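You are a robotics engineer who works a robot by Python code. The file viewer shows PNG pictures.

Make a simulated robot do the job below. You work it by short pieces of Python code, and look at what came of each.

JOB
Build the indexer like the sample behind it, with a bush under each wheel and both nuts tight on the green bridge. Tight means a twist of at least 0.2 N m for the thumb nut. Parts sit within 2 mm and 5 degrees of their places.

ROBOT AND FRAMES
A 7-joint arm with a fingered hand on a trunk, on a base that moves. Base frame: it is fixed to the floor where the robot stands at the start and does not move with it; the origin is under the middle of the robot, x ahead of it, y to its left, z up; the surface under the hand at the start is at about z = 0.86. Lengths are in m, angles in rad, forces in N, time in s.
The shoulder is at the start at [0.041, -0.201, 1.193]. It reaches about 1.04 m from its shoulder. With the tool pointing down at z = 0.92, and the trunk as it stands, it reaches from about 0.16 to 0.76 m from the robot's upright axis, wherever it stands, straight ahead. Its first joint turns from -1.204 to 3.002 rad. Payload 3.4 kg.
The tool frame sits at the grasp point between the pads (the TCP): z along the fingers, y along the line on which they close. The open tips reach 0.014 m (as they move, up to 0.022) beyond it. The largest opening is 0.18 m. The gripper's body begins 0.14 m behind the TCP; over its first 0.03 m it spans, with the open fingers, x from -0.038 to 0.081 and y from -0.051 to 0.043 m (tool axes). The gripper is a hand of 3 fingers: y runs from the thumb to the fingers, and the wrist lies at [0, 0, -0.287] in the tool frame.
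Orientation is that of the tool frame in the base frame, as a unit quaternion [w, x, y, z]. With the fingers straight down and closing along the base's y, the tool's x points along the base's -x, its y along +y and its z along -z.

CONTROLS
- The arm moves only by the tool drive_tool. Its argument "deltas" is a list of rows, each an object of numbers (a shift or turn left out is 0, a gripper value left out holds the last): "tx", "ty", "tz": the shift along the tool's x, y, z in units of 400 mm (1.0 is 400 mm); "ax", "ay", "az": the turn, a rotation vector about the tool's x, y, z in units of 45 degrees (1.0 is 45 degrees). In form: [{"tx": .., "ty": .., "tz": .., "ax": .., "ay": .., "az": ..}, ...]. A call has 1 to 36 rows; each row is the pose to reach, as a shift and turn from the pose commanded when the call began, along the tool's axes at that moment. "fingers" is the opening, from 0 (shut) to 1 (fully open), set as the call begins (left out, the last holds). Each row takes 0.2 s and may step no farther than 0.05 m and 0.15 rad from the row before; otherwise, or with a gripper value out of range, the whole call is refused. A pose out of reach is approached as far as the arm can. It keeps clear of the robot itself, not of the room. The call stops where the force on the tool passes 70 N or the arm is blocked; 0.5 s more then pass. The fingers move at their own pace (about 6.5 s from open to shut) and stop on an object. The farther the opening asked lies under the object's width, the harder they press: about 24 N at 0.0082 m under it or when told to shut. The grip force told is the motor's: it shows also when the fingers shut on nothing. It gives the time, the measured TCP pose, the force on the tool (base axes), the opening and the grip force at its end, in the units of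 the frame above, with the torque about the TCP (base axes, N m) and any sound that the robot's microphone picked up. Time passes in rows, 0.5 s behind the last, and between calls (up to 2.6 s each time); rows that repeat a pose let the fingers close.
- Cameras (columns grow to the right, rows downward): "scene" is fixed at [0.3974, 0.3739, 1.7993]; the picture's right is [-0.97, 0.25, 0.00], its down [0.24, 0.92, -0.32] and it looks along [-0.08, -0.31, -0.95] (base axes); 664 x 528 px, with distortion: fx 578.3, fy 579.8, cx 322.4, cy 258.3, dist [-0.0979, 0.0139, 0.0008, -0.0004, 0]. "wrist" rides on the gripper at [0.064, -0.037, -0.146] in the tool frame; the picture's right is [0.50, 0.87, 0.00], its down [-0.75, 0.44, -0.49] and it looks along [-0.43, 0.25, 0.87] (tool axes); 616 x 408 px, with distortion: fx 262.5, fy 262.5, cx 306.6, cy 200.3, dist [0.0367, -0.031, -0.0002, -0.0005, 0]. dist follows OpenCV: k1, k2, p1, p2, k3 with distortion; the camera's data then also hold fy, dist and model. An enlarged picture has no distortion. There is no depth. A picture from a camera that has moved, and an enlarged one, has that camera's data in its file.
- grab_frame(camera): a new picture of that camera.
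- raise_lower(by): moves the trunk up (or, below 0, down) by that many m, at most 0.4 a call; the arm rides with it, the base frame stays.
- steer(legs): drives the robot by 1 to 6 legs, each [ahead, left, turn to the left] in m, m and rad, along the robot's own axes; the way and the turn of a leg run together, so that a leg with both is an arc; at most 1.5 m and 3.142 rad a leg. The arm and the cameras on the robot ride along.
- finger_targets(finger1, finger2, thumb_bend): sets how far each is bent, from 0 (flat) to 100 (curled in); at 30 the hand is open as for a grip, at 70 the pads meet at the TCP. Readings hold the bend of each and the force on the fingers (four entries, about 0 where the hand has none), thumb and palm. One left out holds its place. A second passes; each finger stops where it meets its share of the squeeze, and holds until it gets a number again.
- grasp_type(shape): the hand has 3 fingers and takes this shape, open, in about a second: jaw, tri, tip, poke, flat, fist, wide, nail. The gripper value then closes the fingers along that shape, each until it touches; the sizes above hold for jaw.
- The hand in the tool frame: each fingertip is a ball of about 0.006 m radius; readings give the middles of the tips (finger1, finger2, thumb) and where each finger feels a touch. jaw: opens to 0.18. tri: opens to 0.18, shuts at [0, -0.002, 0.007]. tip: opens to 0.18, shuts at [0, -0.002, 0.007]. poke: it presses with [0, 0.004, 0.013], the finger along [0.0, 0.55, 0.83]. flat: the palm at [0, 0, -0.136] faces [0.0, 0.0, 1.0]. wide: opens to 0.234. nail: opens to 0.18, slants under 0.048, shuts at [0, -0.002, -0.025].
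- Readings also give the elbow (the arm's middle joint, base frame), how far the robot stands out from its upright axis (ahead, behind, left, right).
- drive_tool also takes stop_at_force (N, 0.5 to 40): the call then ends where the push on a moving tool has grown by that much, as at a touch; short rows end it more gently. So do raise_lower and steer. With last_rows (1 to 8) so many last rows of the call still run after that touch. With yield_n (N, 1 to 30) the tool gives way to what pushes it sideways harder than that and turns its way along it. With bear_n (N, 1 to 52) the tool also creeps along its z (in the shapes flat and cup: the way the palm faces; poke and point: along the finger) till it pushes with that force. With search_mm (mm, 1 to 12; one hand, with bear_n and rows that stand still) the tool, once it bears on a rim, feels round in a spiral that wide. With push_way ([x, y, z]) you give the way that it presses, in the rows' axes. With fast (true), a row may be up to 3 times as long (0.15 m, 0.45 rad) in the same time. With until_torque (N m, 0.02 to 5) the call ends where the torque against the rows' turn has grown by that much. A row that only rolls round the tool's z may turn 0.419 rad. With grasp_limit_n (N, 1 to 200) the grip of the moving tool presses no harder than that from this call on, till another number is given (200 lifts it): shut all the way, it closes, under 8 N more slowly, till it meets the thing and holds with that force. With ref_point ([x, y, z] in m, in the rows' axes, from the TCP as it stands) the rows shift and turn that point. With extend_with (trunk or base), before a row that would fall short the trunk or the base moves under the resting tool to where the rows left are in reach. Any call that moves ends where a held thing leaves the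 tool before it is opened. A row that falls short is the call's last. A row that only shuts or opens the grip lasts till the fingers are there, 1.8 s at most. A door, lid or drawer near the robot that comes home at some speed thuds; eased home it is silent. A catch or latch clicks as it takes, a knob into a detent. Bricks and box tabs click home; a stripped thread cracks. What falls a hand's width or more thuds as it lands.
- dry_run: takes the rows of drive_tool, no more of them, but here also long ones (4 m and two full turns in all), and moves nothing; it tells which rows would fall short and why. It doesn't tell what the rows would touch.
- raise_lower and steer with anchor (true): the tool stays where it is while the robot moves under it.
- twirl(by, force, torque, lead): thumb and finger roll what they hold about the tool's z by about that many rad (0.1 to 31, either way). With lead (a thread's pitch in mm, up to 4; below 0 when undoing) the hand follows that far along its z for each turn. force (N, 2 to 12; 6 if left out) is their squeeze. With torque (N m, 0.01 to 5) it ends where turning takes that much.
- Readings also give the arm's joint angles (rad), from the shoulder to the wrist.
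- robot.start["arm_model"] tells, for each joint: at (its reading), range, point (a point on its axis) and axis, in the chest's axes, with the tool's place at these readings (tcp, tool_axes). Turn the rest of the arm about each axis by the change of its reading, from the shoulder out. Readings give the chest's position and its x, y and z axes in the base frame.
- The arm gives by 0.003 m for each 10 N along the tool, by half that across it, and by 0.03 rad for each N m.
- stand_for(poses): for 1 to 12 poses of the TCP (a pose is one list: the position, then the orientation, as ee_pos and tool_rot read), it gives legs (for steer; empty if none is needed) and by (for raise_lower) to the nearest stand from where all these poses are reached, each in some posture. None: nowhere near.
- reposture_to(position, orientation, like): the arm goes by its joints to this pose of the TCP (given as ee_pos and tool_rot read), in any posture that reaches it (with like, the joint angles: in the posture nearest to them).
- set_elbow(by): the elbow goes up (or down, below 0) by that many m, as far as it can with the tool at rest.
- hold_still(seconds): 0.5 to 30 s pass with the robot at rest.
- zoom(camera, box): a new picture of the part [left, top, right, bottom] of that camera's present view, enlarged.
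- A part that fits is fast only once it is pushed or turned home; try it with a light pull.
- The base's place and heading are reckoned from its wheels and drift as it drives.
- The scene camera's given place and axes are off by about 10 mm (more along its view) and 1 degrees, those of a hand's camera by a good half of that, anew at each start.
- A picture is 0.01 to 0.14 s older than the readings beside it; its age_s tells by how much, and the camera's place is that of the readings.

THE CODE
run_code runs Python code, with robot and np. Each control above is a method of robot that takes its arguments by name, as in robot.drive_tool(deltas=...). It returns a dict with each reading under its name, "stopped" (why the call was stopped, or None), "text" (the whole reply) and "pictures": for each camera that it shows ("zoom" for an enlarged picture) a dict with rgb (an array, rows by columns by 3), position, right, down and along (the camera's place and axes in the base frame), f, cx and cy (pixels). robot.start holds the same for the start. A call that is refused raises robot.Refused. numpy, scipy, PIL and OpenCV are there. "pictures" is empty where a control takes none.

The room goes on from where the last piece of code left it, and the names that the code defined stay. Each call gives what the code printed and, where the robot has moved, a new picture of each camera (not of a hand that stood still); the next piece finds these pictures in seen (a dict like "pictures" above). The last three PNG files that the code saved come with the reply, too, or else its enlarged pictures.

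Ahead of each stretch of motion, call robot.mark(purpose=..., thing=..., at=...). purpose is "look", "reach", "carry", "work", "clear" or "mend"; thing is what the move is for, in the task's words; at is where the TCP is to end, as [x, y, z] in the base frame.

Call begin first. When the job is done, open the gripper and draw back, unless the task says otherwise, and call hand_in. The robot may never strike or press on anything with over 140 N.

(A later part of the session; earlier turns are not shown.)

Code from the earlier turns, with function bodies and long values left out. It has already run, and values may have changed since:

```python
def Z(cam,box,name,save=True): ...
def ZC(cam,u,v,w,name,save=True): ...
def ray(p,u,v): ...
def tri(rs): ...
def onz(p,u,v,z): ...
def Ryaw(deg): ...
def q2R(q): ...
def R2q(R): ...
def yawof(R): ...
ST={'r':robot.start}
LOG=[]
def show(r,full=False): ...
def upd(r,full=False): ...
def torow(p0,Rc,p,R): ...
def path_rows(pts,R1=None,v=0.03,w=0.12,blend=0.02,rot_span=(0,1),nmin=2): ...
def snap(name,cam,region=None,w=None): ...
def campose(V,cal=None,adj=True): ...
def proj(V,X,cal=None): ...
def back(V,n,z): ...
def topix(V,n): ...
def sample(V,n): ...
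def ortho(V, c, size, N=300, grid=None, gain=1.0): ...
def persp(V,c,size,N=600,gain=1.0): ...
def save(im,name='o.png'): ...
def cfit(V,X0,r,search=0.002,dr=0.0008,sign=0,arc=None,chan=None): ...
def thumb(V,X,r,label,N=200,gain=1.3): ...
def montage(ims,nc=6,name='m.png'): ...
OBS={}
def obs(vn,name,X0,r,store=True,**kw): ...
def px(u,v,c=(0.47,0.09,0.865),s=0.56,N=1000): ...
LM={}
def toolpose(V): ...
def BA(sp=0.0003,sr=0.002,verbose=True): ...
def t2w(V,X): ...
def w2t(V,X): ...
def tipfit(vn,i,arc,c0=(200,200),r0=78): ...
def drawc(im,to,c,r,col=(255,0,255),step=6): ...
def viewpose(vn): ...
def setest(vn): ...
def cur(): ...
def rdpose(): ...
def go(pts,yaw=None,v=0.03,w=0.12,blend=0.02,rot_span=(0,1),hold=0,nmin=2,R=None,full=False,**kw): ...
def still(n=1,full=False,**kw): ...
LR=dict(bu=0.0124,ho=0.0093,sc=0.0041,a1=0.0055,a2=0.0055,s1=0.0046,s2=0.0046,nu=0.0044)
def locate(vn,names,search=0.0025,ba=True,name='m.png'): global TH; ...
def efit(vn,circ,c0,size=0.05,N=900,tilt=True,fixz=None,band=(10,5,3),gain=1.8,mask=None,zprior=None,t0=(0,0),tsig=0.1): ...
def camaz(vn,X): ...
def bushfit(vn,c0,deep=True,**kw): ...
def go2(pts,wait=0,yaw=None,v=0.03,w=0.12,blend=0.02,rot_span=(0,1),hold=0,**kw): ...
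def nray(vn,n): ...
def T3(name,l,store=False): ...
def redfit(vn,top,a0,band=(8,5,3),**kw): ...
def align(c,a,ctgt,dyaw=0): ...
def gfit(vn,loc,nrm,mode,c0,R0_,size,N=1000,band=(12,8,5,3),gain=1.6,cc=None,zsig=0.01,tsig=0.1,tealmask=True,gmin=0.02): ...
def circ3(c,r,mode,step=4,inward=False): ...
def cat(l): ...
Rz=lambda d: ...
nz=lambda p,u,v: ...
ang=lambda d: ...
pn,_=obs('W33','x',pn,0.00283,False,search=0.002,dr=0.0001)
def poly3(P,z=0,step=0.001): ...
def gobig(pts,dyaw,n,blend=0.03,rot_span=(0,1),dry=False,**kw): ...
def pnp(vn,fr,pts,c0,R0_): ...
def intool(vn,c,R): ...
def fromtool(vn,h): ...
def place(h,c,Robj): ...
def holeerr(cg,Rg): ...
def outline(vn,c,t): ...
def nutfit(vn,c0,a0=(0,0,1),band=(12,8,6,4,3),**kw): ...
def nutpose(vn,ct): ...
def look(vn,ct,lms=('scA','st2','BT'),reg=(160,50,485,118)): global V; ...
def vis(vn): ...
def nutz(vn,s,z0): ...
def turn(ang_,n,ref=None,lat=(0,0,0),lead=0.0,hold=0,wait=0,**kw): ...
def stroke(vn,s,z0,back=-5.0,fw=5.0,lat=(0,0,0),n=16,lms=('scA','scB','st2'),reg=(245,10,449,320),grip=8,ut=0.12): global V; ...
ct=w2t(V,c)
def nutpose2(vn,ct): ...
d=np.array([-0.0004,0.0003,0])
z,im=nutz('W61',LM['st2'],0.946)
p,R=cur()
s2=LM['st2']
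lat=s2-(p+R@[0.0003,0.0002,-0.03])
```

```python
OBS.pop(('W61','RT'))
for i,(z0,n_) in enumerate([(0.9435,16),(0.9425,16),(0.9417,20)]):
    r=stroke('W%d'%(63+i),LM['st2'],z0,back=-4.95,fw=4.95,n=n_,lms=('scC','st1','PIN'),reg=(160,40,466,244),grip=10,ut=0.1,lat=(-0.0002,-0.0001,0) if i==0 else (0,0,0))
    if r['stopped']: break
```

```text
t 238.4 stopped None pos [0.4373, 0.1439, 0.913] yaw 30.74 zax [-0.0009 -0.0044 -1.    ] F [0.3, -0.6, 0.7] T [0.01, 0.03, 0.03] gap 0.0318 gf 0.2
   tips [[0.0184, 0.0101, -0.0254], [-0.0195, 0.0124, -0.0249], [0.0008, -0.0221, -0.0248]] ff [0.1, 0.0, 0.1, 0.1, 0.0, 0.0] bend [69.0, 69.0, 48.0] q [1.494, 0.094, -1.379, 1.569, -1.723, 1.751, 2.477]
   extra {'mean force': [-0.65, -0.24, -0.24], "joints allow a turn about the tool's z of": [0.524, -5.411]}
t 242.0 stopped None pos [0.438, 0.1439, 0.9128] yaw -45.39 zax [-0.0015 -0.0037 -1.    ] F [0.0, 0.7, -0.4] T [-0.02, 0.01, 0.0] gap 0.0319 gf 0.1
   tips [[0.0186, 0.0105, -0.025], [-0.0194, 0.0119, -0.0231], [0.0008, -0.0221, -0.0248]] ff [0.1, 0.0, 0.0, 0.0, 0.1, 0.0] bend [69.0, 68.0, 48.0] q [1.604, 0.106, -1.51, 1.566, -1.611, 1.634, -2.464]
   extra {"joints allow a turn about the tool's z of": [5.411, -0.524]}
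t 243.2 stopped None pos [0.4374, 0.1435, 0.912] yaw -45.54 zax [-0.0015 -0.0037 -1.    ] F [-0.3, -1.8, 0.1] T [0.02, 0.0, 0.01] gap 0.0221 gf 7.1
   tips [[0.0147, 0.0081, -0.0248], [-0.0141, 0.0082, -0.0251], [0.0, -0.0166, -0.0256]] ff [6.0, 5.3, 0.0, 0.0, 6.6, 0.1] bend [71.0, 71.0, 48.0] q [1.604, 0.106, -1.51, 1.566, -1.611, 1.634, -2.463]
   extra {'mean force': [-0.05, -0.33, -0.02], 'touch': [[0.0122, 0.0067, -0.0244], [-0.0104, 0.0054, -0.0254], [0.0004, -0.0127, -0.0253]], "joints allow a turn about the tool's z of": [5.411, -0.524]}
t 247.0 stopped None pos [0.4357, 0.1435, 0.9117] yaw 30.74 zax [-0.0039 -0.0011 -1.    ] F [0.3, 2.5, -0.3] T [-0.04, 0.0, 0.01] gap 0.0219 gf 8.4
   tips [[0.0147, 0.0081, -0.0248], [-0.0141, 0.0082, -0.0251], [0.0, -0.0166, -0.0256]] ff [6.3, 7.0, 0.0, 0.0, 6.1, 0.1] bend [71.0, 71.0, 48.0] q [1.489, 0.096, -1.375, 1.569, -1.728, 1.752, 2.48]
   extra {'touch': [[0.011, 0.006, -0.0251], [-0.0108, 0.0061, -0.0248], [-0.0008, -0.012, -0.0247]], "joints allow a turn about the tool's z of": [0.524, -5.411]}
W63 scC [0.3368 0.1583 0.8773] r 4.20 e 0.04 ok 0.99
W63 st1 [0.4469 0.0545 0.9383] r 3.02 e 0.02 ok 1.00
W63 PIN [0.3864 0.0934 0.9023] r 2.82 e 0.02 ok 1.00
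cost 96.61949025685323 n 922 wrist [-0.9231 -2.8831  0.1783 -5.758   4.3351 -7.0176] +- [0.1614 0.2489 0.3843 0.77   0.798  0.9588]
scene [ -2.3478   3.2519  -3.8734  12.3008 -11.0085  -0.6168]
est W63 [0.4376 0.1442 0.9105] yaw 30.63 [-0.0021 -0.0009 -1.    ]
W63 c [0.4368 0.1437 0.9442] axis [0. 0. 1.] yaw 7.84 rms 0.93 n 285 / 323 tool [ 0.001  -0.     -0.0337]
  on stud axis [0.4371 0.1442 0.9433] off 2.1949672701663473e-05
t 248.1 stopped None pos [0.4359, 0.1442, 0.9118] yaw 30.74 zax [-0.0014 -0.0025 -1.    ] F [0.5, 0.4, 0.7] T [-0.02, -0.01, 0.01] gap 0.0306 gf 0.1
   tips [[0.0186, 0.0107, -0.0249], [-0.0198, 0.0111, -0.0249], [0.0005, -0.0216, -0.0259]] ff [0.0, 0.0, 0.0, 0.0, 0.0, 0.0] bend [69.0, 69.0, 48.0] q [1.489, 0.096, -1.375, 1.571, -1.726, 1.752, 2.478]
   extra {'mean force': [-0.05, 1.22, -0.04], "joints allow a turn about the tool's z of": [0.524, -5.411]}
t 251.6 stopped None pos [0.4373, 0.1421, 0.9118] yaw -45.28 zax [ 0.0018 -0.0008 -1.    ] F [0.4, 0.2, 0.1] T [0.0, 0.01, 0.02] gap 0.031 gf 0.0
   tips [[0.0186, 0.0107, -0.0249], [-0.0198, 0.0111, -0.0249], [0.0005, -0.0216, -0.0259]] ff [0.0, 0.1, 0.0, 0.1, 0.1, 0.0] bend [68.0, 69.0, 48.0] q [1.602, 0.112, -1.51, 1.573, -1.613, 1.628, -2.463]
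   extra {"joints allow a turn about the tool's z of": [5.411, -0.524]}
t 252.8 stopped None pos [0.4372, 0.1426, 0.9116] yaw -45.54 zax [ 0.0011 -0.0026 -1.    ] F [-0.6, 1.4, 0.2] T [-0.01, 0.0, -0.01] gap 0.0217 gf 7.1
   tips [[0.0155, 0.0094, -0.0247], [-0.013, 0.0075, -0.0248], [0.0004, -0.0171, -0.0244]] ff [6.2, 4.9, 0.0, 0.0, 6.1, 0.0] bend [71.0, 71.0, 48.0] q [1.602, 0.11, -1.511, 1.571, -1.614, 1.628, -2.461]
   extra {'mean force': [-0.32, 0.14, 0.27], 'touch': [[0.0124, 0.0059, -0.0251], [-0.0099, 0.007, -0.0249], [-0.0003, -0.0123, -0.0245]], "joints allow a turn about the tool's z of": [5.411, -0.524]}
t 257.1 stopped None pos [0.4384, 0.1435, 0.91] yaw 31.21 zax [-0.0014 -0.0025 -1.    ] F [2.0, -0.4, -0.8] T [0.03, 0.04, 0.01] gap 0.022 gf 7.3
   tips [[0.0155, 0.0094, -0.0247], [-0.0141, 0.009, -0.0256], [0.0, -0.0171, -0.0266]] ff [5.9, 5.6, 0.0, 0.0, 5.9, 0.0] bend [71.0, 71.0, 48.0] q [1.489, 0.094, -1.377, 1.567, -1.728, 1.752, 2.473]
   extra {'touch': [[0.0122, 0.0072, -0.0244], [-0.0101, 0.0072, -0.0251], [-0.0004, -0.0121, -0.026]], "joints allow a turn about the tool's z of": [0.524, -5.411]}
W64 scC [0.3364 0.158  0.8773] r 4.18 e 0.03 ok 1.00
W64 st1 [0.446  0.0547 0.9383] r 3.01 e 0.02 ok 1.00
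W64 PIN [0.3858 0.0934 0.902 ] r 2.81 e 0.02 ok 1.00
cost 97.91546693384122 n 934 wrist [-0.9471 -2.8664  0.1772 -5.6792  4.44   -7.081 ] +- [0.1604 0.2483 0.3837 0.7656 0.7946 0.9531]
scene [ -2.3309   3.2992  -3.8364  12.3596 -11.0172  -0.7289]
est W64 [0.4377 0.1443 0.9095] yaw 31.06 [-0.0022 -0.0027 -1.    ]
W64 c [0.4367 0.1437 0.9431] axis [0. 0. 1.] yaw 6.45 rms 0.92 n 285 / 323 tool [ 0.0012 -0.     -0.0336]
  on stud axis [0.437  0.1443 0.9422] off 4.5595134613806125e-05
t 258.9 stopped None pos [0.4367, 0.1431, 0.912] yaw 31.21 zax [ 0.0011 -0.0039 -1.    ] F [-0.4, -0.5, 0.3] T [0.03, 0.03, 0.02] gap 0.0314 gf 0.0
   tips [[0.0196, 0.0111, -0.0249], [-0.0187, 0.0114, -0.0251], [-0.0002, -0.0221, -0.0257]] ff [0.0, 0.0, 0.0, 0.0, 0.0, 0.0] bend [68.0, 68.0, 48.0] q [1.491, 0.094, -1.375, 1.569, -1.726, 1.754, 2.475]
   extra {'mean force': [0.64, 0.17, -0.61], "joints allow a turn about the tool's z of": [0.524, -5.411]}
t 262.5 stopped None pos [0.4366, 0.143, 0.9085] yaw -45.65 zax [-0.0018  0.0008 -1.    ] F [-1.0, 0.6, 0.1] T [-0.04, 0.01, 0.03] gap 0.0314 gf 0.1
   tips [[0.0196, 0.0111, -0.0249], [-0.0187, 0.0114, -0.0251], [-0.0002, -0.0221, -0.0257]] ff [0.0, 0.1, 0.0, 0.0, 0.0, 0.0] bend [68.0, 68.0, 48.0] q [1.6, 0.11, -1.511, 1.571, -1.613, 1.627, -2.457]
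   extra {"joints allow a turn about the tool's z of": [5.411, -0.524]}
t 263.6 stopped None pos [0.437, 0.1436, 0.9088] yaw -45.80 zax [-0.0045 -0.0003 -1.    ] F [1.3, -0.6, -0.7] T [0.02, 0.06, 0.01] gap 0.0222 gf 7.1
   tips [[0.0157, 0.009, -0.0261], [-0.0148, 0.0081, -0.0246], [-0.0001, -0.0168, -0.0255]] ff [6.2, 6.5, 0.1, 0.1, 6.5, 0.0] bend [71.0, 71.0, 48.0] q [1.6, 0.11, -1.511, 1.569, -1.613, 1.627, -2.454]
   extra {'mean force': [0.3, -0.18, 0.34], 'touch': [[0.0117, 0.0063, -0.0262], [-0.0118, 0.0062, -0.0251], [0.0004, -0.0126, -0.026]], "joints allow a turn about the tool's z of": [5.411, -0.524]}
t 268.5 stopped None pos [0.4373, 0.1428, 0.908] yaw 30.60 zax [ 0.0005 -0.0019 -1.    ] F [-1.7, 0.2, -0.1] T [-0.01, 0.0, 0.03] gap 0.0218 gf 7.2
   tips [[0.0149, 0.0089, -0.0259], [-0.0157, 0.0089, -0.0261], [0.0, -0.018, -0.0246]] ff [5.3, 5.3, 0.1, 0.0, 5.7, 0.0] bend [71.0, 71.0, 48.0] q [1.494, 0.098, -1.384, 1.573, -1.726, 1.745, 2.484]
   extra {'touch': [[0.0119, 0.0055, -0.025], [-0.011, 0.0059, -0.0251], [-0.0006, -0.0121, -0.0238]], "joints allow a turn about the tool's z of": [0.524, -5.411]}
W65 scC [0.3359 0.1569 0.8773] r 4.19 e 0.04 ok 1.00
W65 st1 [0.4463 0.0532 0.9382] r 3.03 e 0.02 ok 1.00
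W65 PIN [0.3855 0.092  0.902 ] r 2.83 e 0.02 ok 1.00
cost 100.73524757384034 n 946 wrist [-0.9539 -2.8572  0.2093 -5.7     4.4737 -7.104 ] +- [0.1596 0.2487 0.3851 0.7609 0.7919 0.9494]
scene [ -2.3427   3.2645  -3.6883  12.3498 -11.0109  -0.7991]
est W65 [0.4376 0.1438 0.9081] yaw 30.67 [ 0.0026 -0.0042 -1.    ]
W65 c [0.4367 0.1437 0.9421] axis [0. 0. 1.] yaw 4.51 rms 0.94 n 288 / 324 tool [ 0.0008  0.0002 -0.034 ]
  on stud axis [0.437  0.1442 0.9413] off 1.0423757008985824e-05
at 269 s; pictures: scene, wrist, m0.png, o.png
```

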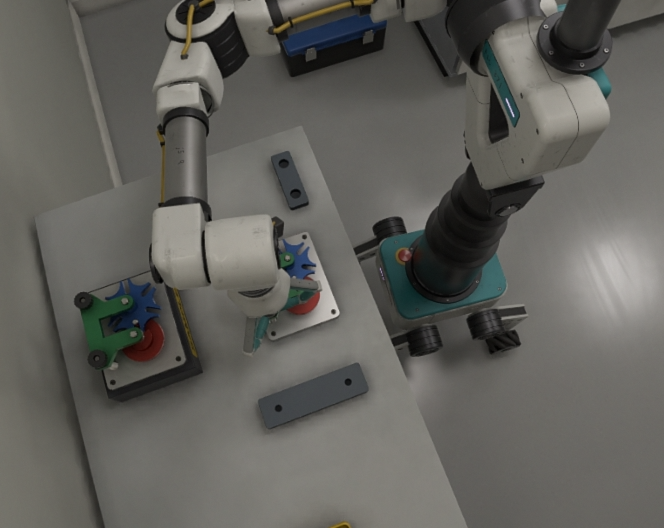

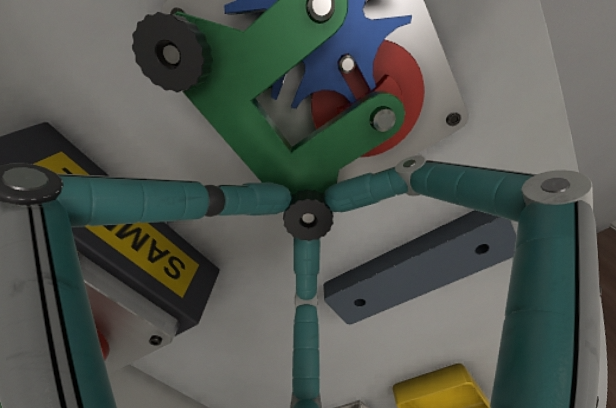

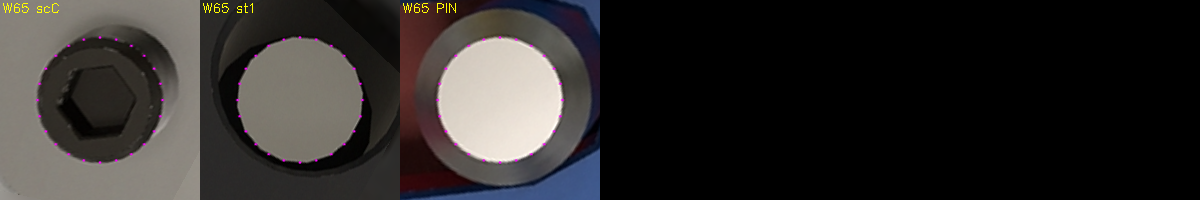

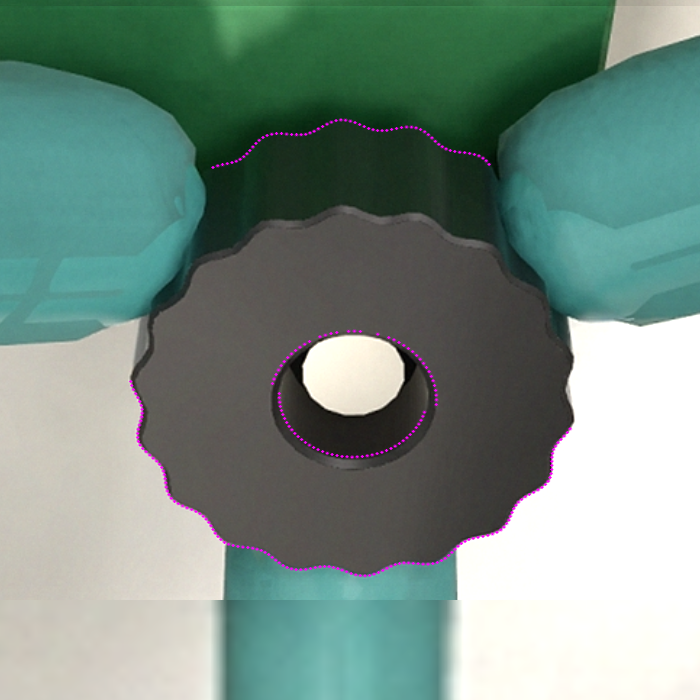

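```python
r=still(1,fingers=0.175);assert r['finger_gap']>0.029
r=turn(-3.7,12)
r=still(1,fingers=0.0,grasp_limit_n=10)
r=turn(3.4,19,lead=0.00125,until_torque=0.1)
V=snap('W66','wrist');vis('W66')
c,a,im0=nutfit('W66',LM['st2']+[0,0,0.003],tsig=1e-5);save(im0)
```

```text
t 270.0 stopped None pos [0.4379, 0.142, 0.9096] yaw 30.60 zax [ 0.0005 -0.0019 -1.    ] F [0.1, -0.1, -0.1] T [-0.02, 0.0, 0.02] gap 0.031 gf 0.0
   tips [[0.0191, 0.0104, -0.0249], [-0.019, 0.011, -0.025], [0.0003, -0.0218, -0.0252]] ff [0.0, 0.0, 0.1, 0.1, 0.1, 0.0] bend [69.0, 69.0, 48.0] q [1.494, 0.096, -1.384, 1.571, -1.726, 1.745, 2.482]
   extra {'mean force': [-0.57, -0.13, -0.75], "joints allow a turn about the tool's z of": [0.524, -5.411]}
t 272.9 stopped None pos [0.4371, 0.1422, 0.9082] yaw -117.17 zax [ 0.0004 -0.0045 -1.    ] F [-0.4, 0.1, 0.5] T [-0.04, -0.03, 0.03] gap 0.031 gf 0.0
   tips [[0.0191, 0.0104, -0.0249], [-0.019, 0.011, -0.025], [0.0003, -0.0218, -0.0252]] ff [0.0, 0.0, 0.1, 0.0, 0.0, 0.0] bend [69.0, 69.0, 48.0] q [1.588, 0.106, -1.496, 1.569, -1.63, 1.644, -1.211]
   extra {"joints allow a turn about the tool's z of": [4.189, -1.745]}
t 274.4 stopped None pos [0.4365, 0.1426, 0.9092] yaw -117.17 zax [-0.0013 -0.0055 -1.    ] F [-0.5, -0.5, 0.4] T [0.03, -0.03, -0.01] gap 0.0228 gf 10.2
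   tips [[0.0158, 0.0089, -0.0262], [-0.0144, 0.0076, -0.0249], [-0.0003, -0.0171, -0.0263]] ff [7.3, 8.0, 0.0, 0.0, 8.2, 0.0] bend [71.0, 71.0, 48.0] q [1.587, 0.106, -1.497, 1.571, -1.63, 1.644, -1.208]
   extra {'mean force': [-0.23, -0.22, 0.02], 'touch': [[0.0117, 0.0064, -0.0259], [-0.0107, 0.006, -0.0247], [-0.0003, -0.0127, -0.0258]], "joints allow a turn about the tool's z of": [4.189, -1.745]}
t 277.2 stopped stopped in row 11: the torque grew by the amount asked; the commanded pose is now the measured one pos [0.4367, 0.1427, 0.9095] yaw 141.46 zax [ 0.0012 -0.0025 -1.    ] F [-0.4, 0.7, 0.0] T [-0.06, -0.03, 0.11] gap 0.022 gf 10.0
   tips [[0.015, 0.0058, -0.0261], [-0.0133, 0.0101, -0.026], [-0.0003, -0.0171, -0.0263]] ff [6.4, 10.5, 0.1, 0.1, 9.0, 0.0] bend [71.0, 71.0, 48.0] q [1.545, 0.106, -1.447, 1.574, -1.672, 1.684, 0.559]
   extra {'touch': [[0.0113, 0.0045, -0.0259], [-0.0095, 0.0077, -0.0251], [-0.0005, -0.0128, -0.0257]], "joints allow a turn about the tool's z of": [2.443, -3.491], 'stopped in row 11': 'the torque grew by the amount asked; the commanded pose is now the measured one'}
scA 468 243; scB 476 121; scC 306 273; scD 270 171; RT 357 276; BT 442 261; st2 306 217; nut1 -410 744; scS -575 1934; W66 c [0.4367 0.1439 0.9419] axis [-0.  0.  1.] yaw 0.68 rms 0.88 n 278 / 323 tool [ 0.0002 -0.0006 -0.0342]
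at 277 s; pictures: scene, wrist, o.png
```

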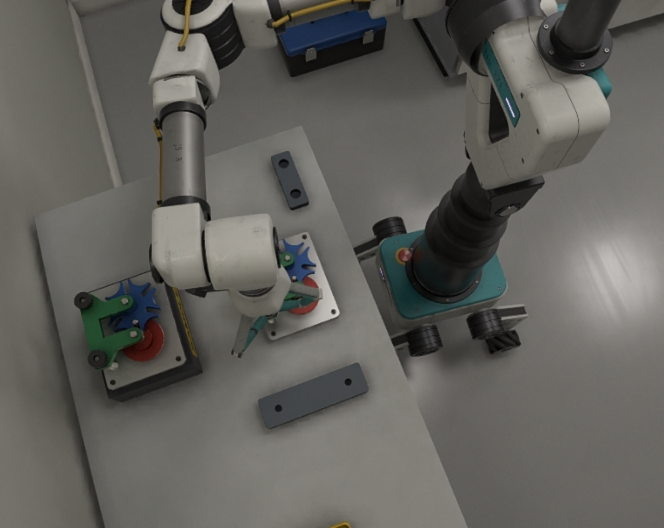

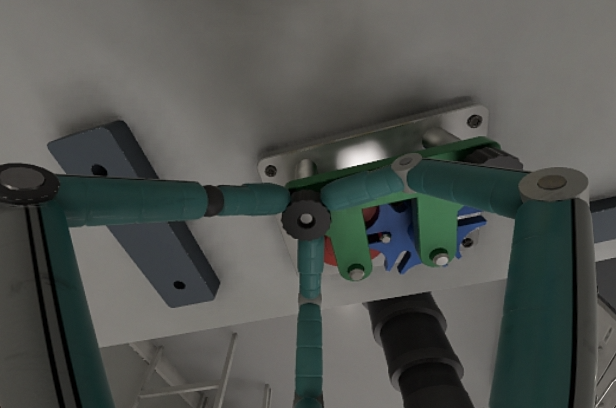

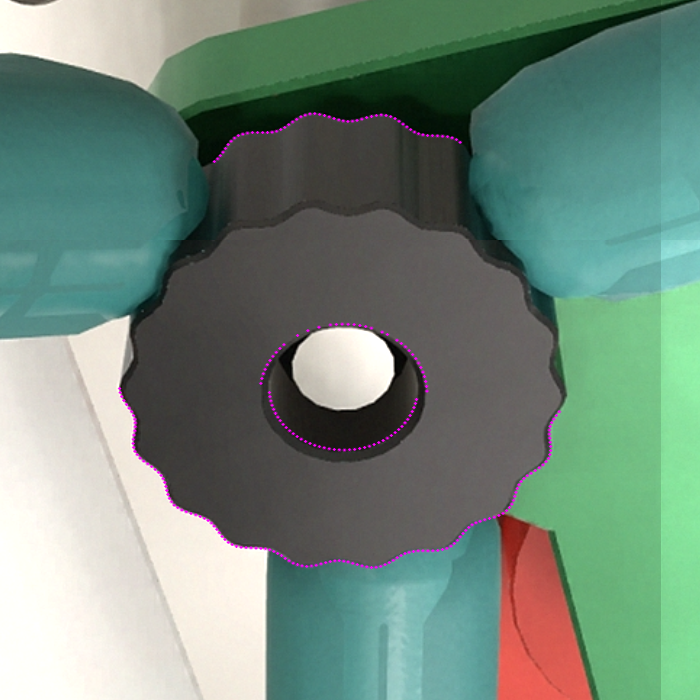

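```python
r=turn(0.6,14,wait=1,fingers=0.0,grasp_limit_n=22,until_torque=0.22)
V=snap('W67','wrist',(256,185,358,253))
c,a,im1=nutfit('W67',LM['st2']+[0,0,0.003],tsig=1e-5);montage([im0,im1],2)
print([ (l['clock'],l.get('sound')) for l in LOG if 'sound' in l['text'] or 'crack' in l['text'] or 'thud' in l['text'] or 'click' in l['text']])
```

```text
t 280.7 stopped stopped in row 10: the torque grew by the amount asked; the commanded pose is now the measured one pos [0.4368, 0.1428, 0.9075] yaw 121.18 zax [ 0.0002  0.0045 -1.    ] F [-1.2, -1.7, 1.0] T [0.04, -0.01, 0.37] gap 0.022 gf 22.4
   tips [[0.0132, 0.0069, -0.026], [-0.0137, 0.0089, -0.026], [-0.0002, -0.0164, -0.027]] ff [16.9, 23.4, 0.0, 0.1, 20.0, 0.1] bend [72.0, 71.0, 48.0] q [1.534, 0.108, -1.438, 1.576, -1.682, 1.689, 0.909]
   extra {'touch': [[0.0106, 0.0058, -0.026], [-0.0111, 0.0072, -0.0256], [0.0001, -0.0131, -0.028]], "joints allow a turn about the tool's z of": [2.094, -3.84], 'stopped in row 10': 'the torque grew by the amount asked; the commanded pose is now the measured one'}
W67 c [0.4371 0.1423 0.9419] axis [-0.  0.  1.] yaw 22.53 rms 0.97 n 272 / 323 tool [-0.0002 -0.0005 -0.0349]
[]
at 281 s; pictures: scene, wrist, m.png
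```

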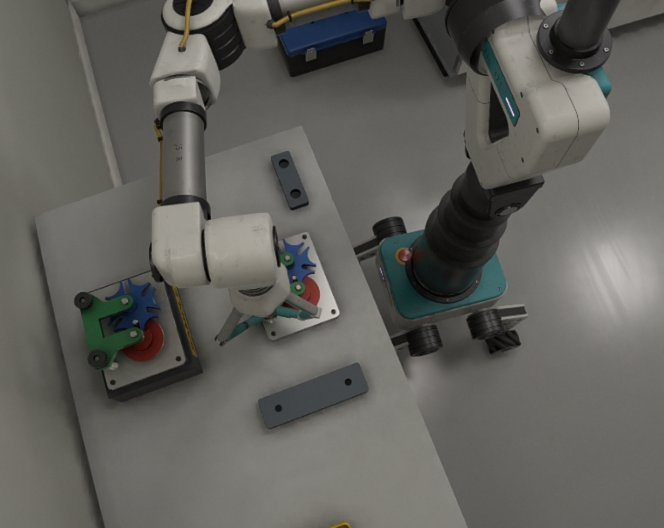

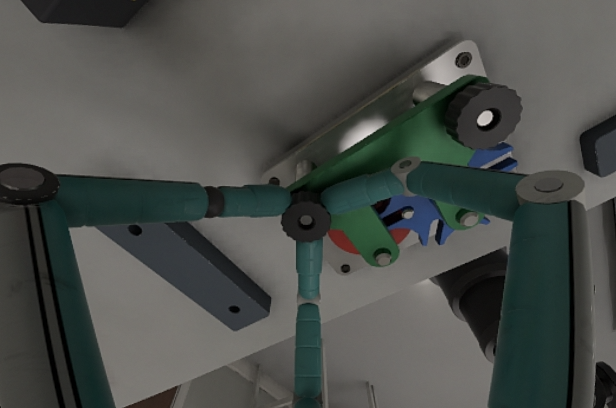

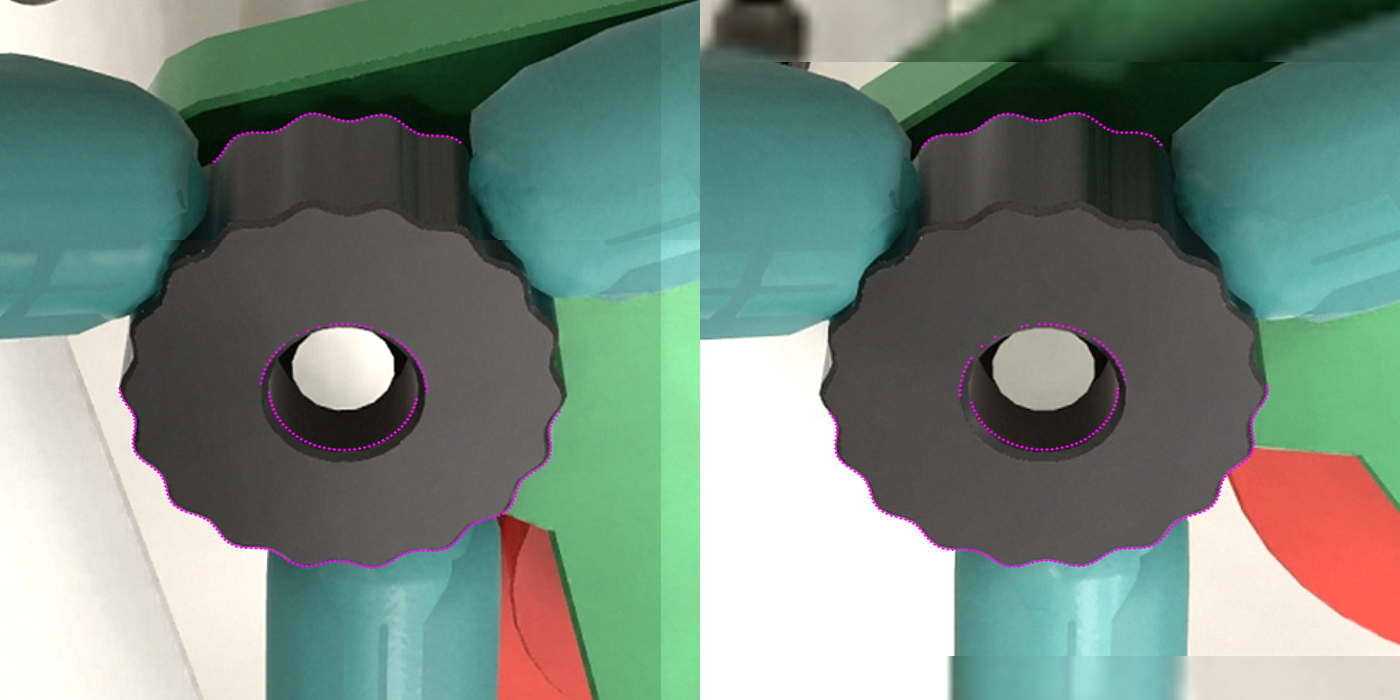

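```python
print(ST.keys())
print(ST['est'])
print(rdpose())
```

```text
dict_keys(['r', 'est', 'nutR'])
(array([0.4368, 0.1428, 0.9075]), array([[ 0.5177, -0.8556,  0.0002],
       [-0.8556, -0.5177,  0.0045],
       [-0.0037, -0.0025, -1.    ]]))
(array([0.4368, 0.1428, 0.9075]), array([[ 0.5177, -0.8556,  0.0002],
       [-0.8556, -0.5177,  0.0045],
       [-0.0037, -0.0025, -1.    ]]))
at 281 s; pictures: none, as the robot has not moved
```

```python
robot.mark(purpose='clear',thing='thumb nut',at=[0.40,-0.08,1.05])
r=still(1,fingers=0.21,full=True)
print({k:r[k] for k in r if k not in ('text','pictures')})
```

```text
t 282.1 stopped None pos [0.4371, 0.1432, 0.9078] yaw 120.51 zax [ 0.002   0.0035 -1.    ] F [-0.6, 0.4, -0.3] T [-0.02, 0.01, 0.01] gap 0.0379 gf 0.1
   tips [[0.0224, 0.0115, -0.0251], [-0.0224, 0.0126, -0.025], [0.0002, -0.0244, -0.0257]] ff [0.1, 0.0, 0.0, 0.1, 0.0, 0.1] bend [66.0, 67.0, 48.0] q [1.536, 0.106, -1.438, 1.573, -1.682, 1.689, 0.918]
   extra {'mean force': [-0.58, -0.41, -0.09], "joints allow a turn about the tool's z of": [2.094, -3.84]}
clock: 282.1
ee_pos: [0.4371, 0.1432, 0.9078]
tool_rot: [-0.002, 0.868, -0.496, 0.0]
wrist_force: [-0.6, 0.4, -0.3]
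mean force: [-0.58, -0.41, -0.09]
torque: [-0.02, 0.01, 0.01]
finger_gap: 0.0379
gripper_force: 0.1
shape: nail
bend: [66.0, 67.0, 48.0]
finger forces: [0.1, 0.0, 0.0, 0.1, 0.0, 0.1]
fingertips: [[0.0224, 0.0115, -0.0251], [-0.0224, 0.0126, -0.025], [0.0002, -0.0244, -0.0257]]
joint angles: [1.536, 0.106, -1.438, 1.573, -1.682, 1.689, 0.918]
elbow: [0.4252, -0.2092, 1.1561]
joints allow a turn about the tool's z of: [2.094, -3.84]
trunk travel left (down, up): [-0.302, 0.241]
robot x, y, heading: [-0.0022, -0.0012, 0.003]
stands out: [0.545, 0.255, 0.237, 0.278]
chest position: [0.0252, -0.0021, 1.1944]
chest axes: [[0.9972, 0.0001, -0.0743], [0.0, 1.0, 0.0017], [0.0743, -0.0017, 0.9972]]
{'stopped': None, 'clock': 282.1, 'ee_pos': [0.4371, 0.1432, 0.9078], 'tool_rot': [-0.002, 0.868, -0.496, 0.0], 'wrist_force': [-0.6, 0.4, -0.3], 'mean force': [-0.58, -0.41, -0.09], 'torque': [-0.02, 0.01, 0.01], 'finger_gap': 0.0379, 'gripper_force': 0.1, 'shape': 'nail', 'bend': [66.0, 67.0, 48.0], 'finger forces': [0.1, 0.0, 0.0, 0.1, 0.0, 0.1], 'fingertips': [[0.0224, 0.0115, -0.0251], [-0.0224, 0.0126, -0.025], [0.0002, -0.0244, -0.0257]], 'joint angles': [1.536, 0.106, -1.438, 1.573, -1.682, 1.689, 0.918], 'elbow': [0.4252, -0.2092, 1.1561], "joints allow a turn about the tool's z of": [2.094, -3.84], 'trunk travel left (down, up)': [-0.302, 0.241], 'robot x, y, heading': [-0.0022, -0.0012, 0.003], 'stands out': [0.545, 0.255, 0.237, 0.278], 'chest position': [0.0252, -0.0021, 1.1944], 'chest axes': [[0.9972, 0.0001, -0.0743], [0.0, 1.0, 0.0017], [0.0743, -0.0017, 0.9972]]}
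at 282 s; pictures: scene, wrist
```

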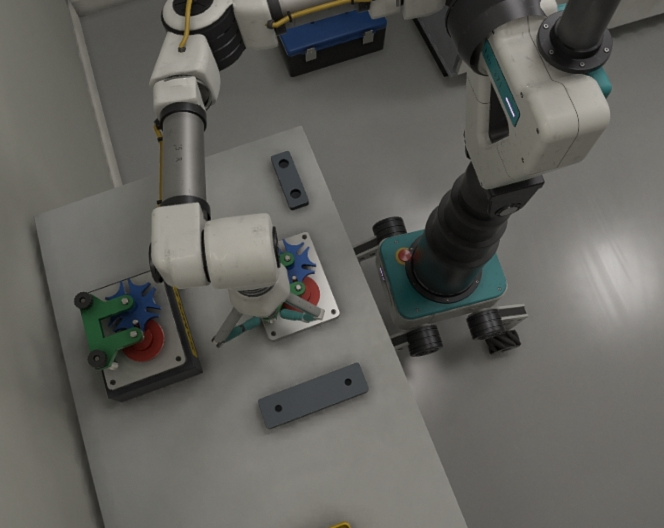

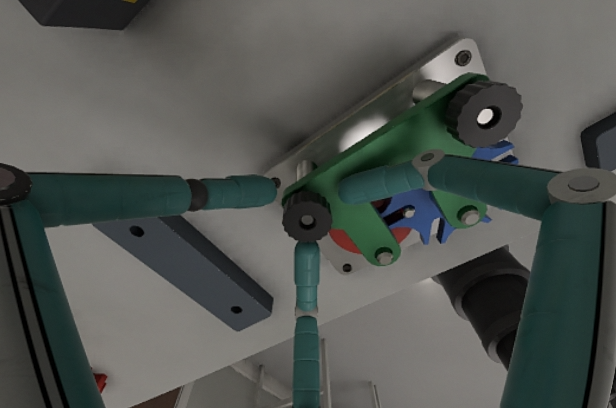

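```python
ST['est']=rdpose()
p=cur()[0]
for yaw in (120,90):
    R1=Ryaw(np.radians(yaw)) if abs(Ryaw(np.radians(120.5))-cur()[1]).max()<0.05 else Ryaw(yaw)
    rows=path_rows([[p[0],p[1],0.975],[0.40,-0.08,1.03]],R1,0.03,0.12,0.02,(0.3,1),2)
    d=robot.dry_run(deltas=rows)
    print(yaw,len(rows),d['text'][:600])
```

```text
120 14 every row is in reach
fingertips at the last pose, as now bent (base frame): [[0.401, -0.105, 1.054], [0.378, -0.067, 1.054], [0.422, -0.067, 1.054]]
90 14 every row is in reach
fingertips at the last pose, as now bent (base frame): [[0.388, -0.102, 1.054], [0.387, -0.058, 1.054], [0.425, -0.08, 1.054]]
at 282 s; pictures: scene, wrist
```

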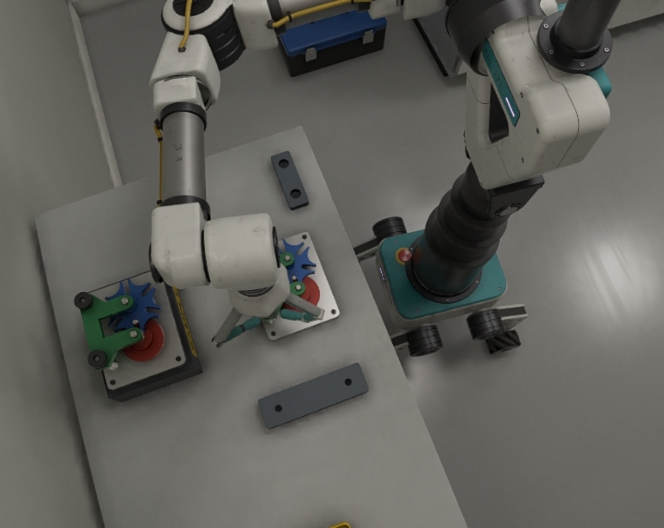

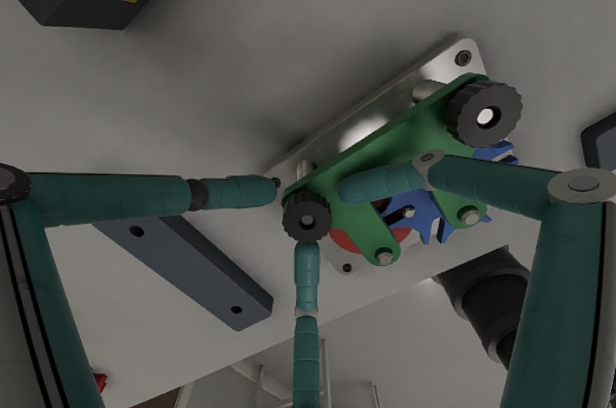

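```python
robot.mark(purpose='clear',thing='thumb nut',at=[0.40,-0.08,1.03])
r=go([[p[0],p[1],0.975],[0.40,-0.08,1.03]],v=0.03,blend=0.02,full=False)
snap('S70','scene',(225,225,345,345))
save(persp('S70',[0.42,0.1,0.92],0.17,700,1.2)[0],'final_built.png')
snap('S71','scene',(65,265,205,405))
print(LM if len(str(LM))<3000 else list(LM))
```

```text
t 285.4 stopped None pos [0.4002, -0.0797, 1.0307] yaw 120.51 zax [ 0.0012  0.0062 -1.    ] F [-0.3, -0.9, 0.3] T [0.0, -0.02, -0.01] gap 0.0377 gf 0.2
   tips [[0.0224, 0.0115, -0.0251], [-0.0225, 0.0127, -0.0252], [0.0002, -0.0244, -0.0257]] ff [0.0, 0.0, 0.0, 0.0, 0.0, 0.0] bend [66.0, 67.0, 48.0] q [1.747, 0.686, -1.349, 2.011, -1.375, 1.792, 0.82]
   extra {"joints allow a turn about the tool's z of": [2.269, -3.84]}
{'a1': array([ 0.445 , -0.13  ,  0.8706]), 'a2': array([ 0.4111, -0.0905,  0.8706]), 'bush1': array([ 0.3552, -0.129 ,  0.8824]), 'bush2': array([ 0.3481, -0.0651,  0.8824]), 'hole1': array([0.389 , 0.0673, 0.8745]), 'hole2': array([0.3833, 0.119 , 0.8745]), 'nut1': array([ 0.5837, -0.1156,  0.8766]), 'nut2': array([0.5083, 0.041 , 0.8766]), 's1': array([ 0.5   , -0.1078,  0.8706]), 's2': array([ 0.4412, -0.0394,  0.8706]), 'scA': array([0.352 , 0.0189, 0.8773]), 'scB': array([0.4556, 0.0302, 0.8774]), 'scC': array([0.3367, 0.1583, 0.8773]), 'scD': array([0.4402, 0.1698, 0.8773]), 'B2': array([0.3835, 0.1192, 0.8829]), 'Rtop': array([0.3429, 0.2749, 0.9289]), 'Rpin': array([0.3609, 0.2938, 0.8997]), 'Btop': array([0.4586, 0.2877, 0.9286]), 'st1': array([0.4469, 0.0544, 0.9382]), 'st2': array([0.437 , 0.1442, 0.9383]), 'po1': array([0.4468, 0.0542, 0.9154]), 'po2': array([0.437 , 0.1442, 0.9154]), 'B1': array([0.3892, 0.0671, 0.8829]), 'RT': array([0.3836, 0.1194, 0.9309]), 'BT': array([0.3893, 0.0675, 0.931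 ]), 'disc': array([0.3836, 0.1196, 0.8888]), 'hub': array([0.3894, 0.0676, 0.9146]), 'scS': array([0.6011, 0.0463, 0.9375]), 'PIN': array([0.3862, 0.0933, 0.902 ])}
at 285 s; pictures: scene, wrist, final_built.png
```

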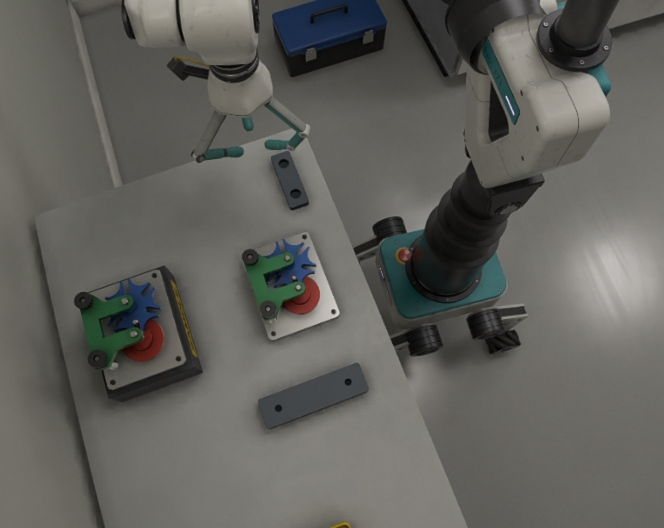

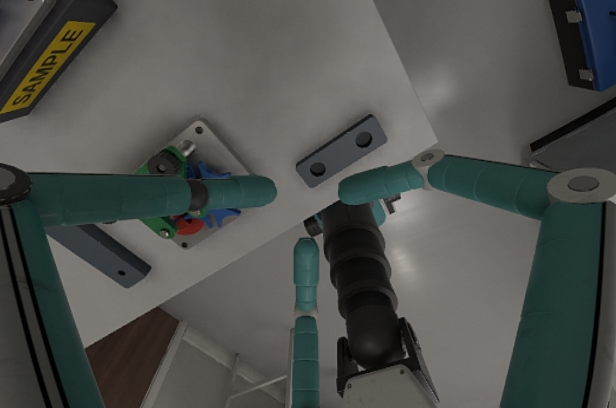

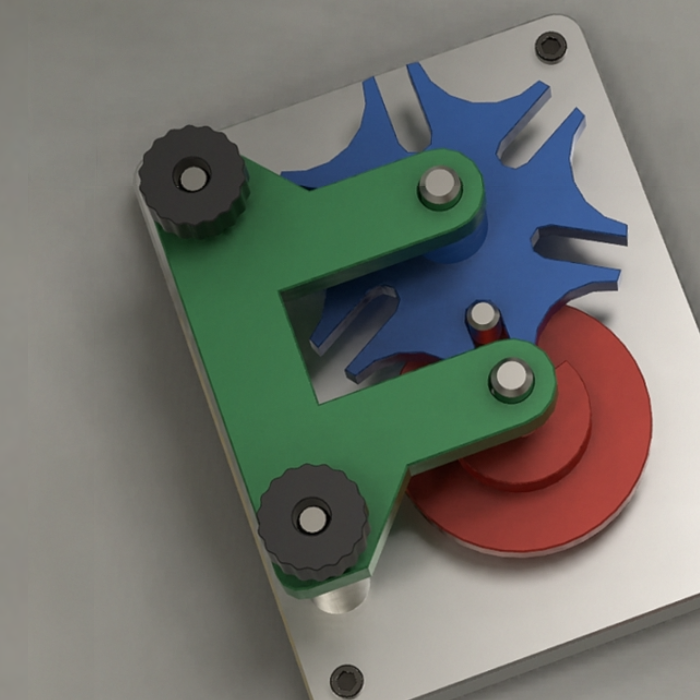

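```python
a=robot.zoom(camera='scene',box=[228,226,348,346])['pictures']['zoom']['rgb']
b=robot.zoom(camera='scene',box=[66,262,201,397])['pictures']['zoom']['rgb']
from PIL import Image
A=Image.fromarray(np.asarray(a,dtype=np.uint8)).resize((720,720));B=Image.fromarray(np.asarray(b,dtype=np.uint8)).resize((720,720))
C=Image.new('RGB',(1440,720));C.paste(B,(0,0));C.paste(A,(720,0));C.save('compare.png')
```

```text
at 285 s; pictures: compare.png
```

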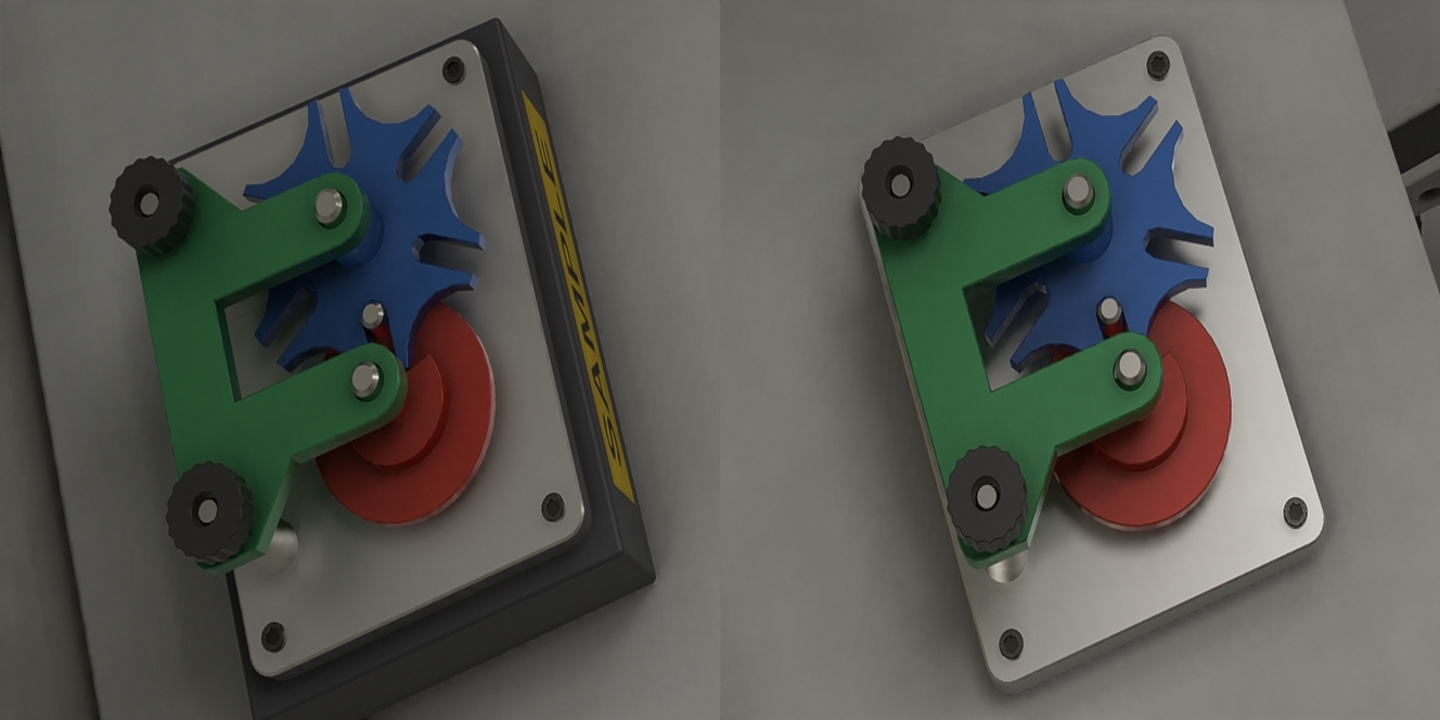

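Request:
hand_in()

```text
Handed in.
```

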